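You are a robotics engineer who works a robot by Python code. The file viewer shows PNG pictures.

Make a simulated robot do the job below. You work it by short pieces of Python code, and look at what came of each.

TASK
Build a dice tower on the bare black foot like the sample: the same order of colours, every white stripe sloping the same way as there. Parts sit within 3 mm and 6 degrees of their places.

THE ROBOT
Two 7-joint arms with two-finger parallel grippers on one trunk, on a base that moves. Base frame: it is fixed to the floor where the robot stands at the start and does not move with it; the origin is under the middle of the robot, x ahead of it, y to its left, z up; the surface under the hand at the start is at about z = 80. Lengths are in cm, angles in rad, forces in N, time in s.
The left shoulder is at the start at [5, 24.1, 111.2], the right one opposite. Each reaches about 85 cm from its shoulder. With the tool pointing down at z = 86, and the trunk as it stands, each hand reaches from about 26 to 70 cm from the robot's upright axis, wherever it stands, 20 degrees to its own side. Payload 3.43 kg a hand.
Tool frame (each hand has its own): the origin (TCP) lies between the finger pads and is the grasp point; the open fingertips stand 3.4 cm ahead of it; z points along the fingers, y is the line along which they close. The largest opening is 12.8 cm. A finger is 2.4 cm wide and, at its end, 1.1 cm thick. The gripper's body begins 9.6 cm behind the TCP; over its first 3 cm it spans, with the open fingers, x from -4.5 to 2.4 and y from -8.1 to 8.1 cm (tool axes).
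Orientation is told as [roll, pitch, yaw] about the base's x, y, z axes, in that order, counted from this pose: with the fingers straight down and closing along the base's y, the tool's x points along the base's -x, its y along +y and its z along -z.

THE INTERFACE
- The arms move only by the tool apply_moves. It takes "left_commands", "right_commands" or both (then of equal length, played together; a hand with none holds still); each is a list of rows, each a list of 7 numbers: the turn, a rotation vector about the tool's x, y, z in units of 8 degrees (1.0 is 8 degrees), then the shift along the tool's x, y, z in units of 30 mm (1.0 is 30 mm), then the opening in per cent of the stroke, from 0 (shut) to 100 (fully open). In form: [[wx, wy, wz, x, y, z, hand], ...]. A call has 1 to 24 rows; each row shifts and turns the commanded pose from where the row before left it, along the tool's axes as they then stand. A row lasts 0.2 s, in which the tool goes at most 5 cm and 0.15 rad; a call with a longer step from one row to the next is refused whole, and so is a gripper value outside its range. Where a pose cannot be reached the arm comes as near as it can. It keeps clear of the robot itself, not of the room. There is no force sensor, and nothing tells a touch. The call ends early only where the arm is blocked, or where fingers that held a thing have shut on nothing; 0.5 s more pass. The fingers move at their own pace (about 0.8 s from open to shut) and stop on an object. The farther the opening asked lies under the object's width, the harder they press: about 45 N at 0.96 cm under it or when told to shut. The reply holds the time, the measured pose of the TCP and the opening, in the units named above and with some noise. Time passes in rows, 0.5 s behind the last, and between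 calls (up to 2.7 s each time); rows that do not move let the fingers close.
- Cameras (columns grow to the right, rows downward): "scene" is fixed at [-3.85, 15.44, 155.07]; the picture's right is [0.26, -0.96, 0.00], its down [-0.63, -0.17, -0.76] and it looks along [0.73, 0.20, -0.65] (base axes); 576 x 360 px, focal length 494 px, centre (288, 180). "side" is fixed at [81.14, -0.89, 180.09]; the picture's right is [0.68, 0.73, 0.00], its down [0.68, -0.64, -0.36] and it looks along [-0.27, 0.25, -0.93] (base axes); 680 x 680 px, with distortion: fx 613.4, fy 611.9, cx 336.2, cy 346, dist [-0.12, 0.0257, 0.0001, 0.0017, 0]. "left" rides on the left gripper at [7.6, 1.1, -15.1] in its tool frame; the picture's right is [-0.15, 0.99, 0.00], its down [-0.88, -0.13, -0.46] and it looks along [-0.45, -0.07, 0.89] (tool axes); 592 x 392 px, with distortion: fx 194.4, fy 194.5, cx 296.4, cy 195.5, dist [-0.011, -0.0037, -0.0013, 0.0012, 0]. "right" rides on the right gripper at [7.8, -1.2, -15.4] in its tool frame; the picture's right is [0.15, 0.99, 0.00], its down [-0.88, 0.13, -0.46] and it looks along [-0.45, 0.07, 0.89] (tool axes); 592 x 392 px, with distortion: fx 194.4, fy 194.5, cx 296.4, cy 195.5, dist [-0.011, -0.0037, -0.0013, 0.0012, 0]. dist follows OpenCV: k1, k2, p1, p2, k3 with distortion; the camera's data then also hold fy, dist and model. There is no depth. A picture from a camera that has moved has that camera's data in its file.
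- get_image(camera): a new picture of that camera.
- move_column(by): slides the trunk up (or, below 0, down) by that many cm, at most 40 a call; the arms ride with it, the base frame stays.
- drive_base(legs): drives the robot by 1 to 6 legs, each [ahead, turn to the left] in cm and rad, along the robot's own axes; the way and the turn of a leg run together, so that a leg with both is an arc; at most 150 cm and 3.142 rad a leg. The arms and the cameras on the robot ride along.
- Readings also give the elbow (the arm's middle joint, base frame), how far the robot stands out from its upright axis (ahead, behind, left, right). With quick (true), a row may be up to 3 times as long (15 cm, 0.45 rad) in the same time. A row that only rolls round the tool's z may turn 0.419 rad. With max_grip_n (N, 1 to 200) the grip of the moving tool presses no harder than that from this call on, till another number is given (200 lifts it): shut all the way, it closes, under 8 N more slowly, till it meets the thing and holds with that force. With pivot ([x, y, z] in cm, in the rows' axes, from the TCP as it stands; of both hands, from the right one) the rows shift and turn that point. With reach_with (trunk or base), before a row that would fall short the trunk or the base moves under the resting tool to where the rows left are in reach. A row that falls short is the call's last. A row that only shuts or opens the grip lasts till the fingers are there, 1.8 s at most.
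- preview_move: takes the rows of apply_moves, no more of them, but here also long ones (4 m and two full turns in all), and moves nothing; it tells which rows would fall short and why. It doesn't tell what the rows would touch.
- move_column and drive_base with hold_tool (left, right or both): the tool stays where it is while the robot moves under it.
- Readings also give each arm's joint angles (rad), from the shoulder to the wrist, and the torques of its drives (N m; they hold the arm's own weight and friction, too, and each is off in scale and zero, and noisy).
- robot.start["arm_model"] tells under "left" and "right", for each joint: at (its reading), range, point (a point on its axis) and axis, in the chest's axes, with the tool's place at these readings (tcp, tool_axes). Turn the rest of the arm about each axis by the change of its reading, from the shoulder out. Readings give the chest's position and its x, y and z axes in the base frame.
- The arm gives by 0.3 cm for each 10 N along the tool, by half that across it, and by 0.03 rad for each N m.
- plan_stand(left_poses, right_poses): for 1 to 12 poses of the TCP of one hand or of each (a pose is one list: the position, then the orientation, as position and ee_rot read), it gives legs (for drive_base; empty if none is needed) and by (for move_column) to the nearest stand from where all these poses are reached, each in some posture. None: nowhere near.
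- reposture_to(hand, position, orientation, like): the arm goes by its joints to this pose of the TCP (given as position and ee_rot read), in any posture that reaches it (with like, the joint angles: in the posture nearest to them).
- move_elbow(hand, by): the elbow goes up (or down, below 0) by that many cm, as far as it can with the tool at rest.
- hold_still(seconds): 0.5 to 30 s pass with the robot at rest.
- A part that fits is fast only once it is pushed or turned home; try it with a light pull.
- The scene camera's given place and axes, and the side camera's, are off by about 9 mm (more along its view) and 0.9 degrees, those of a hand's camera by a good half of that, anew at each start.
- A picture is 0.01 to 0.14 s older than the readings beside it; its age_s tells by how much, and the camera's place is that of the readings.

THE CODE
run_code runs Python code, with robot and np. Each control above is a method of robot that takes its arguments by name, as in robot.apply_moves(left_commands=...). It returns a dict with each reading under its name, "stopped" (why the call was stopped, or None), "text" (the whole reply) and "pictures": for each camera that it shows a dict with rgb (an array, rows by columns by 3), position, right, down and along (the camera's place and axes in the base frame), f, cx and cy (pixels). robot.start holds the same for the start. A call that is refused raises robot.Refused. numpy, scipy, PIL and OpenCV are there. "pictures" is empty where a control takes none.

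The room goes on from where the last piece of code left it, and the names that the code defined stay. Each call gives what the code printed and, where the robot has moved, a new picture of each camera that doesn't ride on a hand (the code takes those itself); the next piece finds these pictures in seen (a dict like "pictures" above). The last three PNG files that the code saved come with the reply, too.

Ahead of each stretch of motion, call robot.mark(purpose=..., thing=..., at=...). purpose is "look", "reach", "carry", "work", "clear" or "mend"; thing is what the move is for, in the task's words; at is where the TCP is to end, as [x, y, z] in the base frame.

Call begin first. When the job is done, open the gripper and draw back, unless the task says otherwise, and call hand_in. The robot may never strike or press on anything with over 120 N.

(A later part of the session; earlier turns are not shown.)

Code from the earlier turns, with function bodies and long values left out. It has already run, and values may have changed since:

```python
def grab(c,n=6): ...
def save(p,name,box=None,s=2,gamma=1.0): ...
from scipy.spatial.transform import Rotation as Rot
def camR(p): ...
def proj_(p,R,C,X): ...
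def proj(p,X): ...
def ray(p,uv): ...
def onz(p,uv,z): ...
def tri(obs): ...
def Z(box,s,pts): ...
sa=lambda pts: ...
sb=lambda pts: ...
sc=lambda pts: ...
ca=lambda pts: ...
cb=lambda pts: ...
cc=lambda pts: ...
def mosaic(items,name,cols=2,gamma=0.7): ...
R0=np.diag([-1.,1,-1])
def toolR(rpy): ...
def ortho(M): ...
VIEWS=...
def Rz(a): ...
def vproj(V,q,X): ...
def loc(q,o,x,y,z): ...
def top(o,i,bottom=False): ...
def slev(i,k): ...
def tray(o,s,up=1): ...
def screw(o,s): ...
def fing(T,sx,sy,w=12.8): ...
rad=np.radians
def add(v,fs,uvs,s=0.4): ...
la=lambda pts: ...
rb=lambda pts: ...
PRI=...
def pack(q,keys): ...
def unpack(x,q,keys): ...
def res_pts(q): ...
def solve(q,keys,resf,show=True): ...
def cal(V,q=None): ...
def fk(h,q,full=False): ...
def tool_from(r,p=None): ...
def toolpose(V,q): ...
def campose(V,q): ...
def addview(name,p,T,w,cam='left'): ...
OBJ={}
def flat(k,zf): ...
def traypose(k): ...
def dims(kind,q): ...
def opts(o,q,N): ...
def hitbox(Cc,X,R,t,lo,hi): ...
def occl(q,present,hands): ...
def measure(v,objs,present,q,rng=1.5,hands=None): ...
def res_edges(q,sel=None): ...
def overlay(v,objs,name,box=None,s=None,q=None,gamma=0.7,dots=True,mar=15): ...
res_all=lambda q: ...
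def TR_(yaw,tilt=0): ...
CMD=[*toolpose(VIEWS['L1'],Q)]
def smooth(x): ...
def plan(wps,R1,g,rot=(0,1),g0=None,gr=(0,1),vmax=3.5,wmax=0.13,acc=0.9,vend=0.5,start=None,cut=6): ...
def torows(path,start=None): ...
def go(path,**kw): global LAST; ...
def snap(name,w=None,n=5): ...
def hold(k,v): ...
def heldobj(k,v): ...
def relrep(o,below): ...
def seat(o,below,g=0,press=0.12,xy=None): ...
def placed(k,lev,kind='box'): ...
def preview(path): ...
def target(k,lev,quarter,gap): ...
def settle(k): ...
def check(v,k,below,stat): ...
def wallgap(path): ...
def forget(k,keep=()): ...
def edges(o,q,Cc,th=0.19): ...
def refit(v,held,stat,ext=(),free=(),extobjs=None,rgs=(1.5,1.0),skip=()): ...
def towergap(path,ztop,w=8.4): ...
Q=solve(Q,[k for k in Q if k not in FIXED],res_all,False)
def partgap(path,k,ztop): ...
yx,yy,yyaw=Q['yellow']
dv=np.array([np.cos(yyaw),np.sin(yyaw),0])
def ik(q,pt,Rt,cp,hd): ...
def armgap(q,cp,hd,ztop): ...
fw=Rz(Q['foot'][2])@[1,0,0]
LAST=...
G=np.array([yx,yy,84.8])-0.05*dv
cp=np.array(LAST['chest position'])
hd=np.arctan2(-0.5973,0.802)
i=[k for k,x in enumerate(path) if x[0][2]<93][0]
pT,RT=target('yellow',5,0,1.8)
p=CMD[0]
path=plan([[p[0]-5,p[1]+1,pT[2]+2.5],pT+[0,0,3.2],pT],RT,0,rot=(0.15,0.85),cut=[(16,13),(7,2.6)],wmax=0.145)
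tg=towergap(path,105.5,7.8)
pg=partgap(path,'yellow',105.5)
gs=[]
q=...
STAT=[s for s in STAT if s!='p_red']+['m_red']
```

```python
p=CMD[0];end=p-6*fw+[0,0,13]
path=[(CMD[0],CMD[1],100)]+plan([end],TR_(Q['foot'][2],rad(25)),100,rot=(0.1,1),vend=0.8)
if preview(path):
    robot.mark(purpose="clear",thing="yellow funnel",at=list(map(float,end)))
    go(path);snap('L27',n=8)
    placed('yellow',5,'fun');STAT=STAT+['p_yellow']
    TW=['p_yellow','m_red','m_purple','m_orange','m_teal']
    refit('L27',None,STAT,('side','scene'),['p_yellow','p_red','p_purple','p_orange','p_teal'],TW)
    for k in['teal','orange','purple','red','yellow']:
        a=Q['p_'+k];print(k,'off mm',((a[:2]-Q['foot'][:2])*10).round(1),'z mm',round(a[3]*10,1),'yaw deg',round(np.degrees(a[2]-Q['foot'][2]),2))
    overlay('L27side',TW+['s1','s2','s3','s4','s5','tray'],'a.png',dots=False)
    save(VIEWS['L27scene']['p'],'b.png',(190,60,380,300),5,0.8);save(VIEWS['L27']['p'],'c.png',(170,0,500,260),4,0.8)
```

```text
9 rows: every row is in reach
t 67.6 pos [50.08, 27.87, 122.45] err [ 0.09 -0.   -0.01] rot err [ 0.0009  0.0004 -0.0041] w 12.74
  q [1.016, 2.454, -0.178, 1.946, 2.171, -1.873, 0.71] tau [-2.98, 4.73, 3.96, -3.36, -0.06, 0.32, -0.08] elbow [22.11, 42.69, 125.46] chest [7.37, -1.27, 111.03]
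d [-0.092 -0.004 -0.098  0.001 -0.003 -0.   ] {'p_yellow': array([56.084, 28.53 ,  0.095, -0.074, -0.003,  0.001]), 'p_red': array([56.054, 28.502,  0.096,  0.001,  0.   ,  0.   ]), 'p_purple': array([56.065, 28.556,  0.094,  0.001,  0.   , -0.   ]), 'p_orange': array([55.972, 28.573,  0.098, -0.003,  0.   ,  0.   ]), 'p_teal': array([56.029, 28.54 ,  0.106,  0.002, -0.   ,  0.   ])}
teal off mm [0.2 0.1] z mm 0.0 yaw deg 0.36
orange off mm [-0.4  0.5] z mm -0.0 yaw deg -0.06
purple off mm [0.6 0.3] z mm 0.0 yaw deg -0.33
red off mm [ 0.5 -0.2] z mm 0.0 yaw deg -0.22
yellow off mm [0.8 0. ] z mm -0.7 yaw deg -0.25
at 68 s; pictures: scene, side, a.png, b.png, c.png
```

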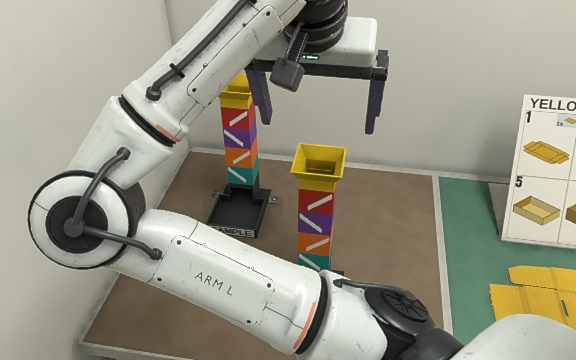

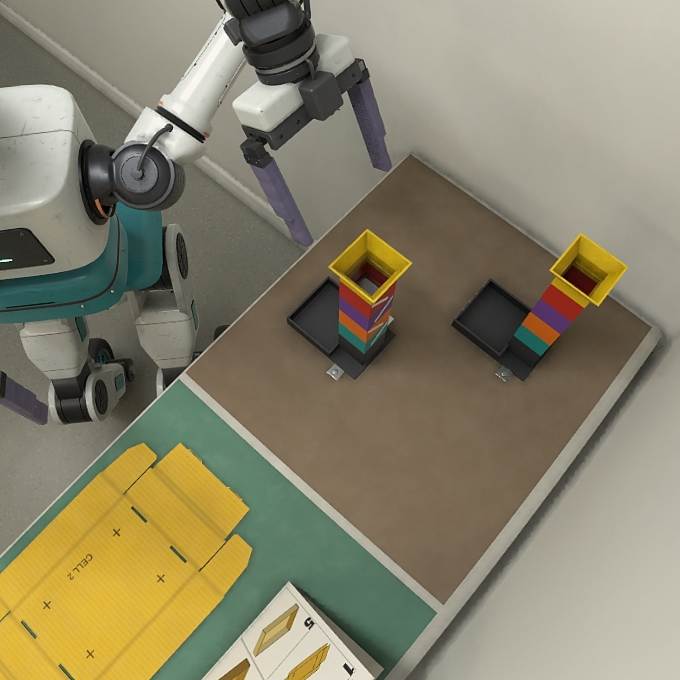

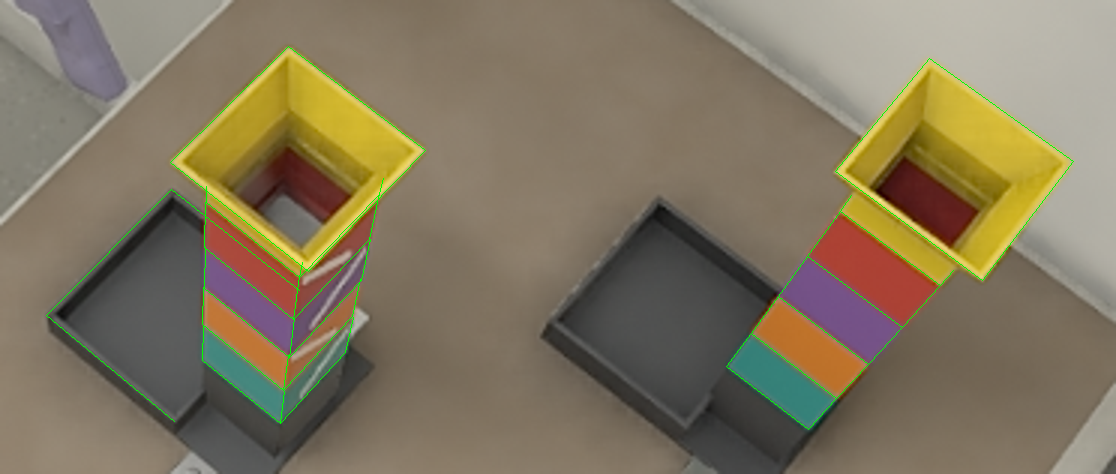

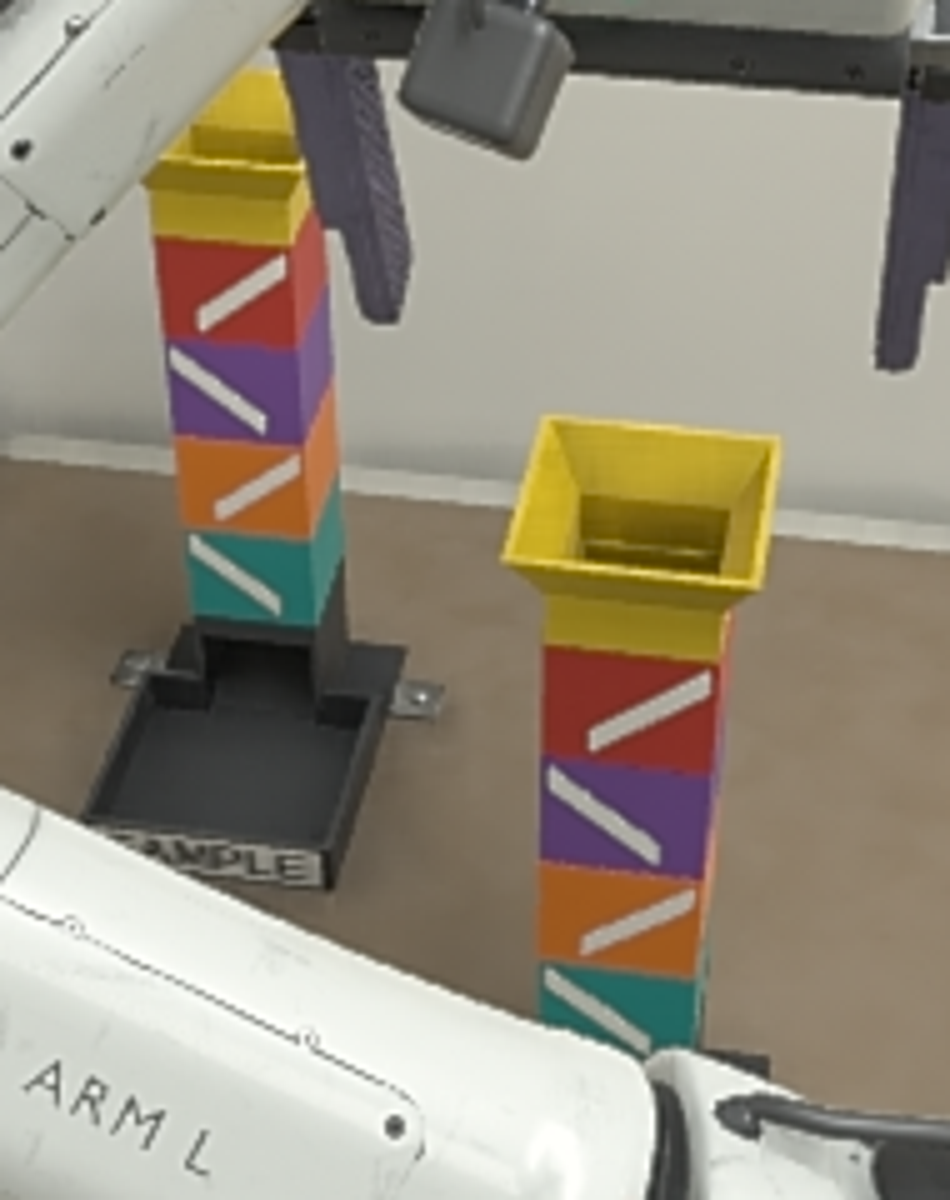

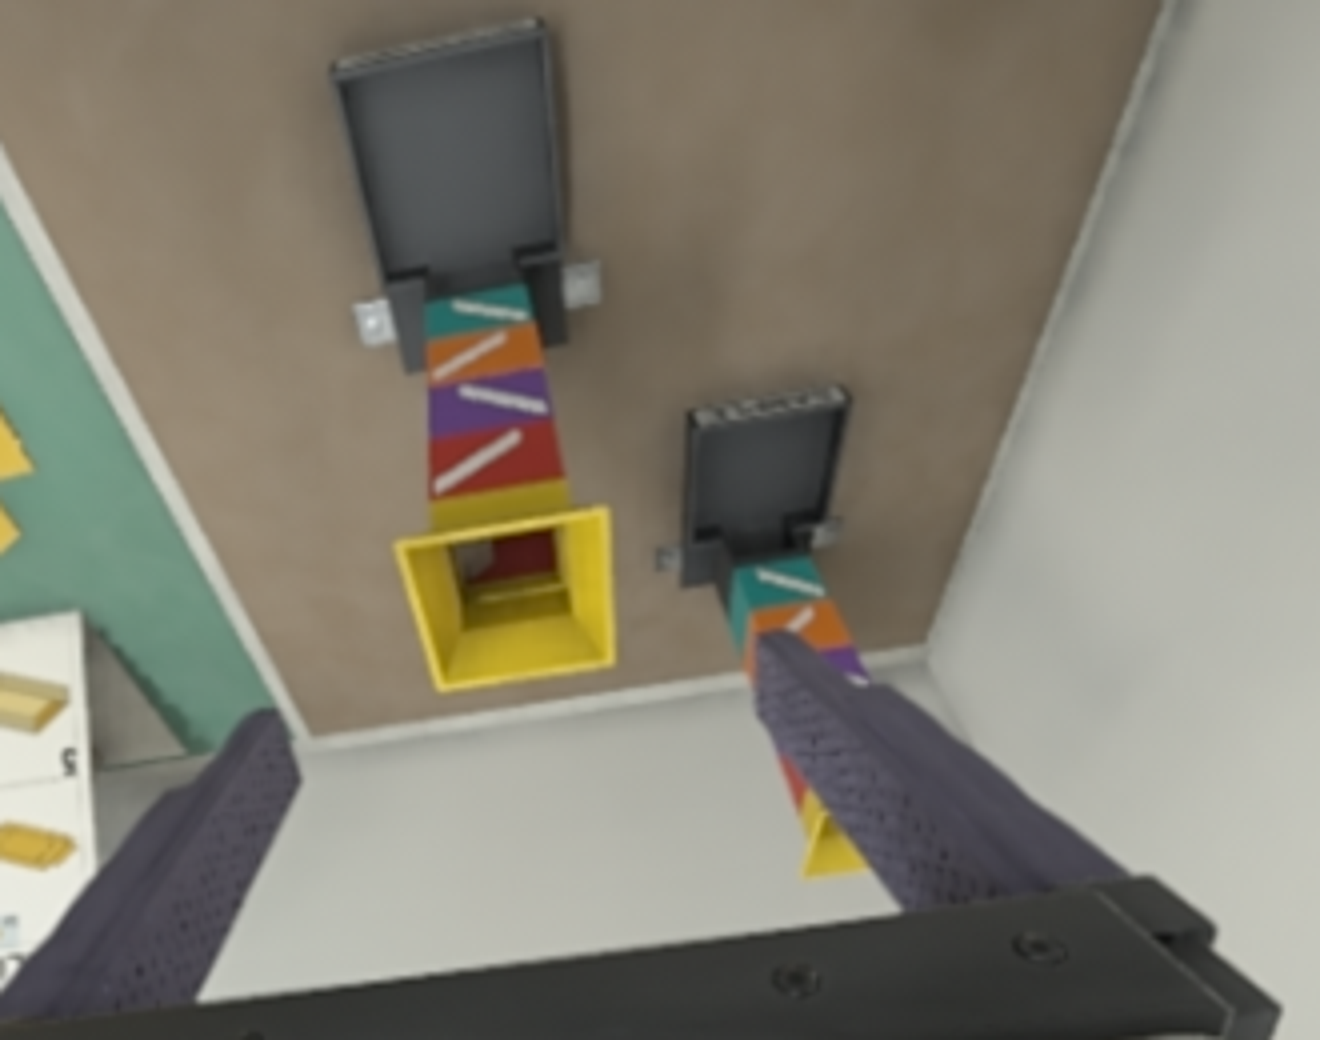

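Request:
hand_in()

```text
Handed in.
```

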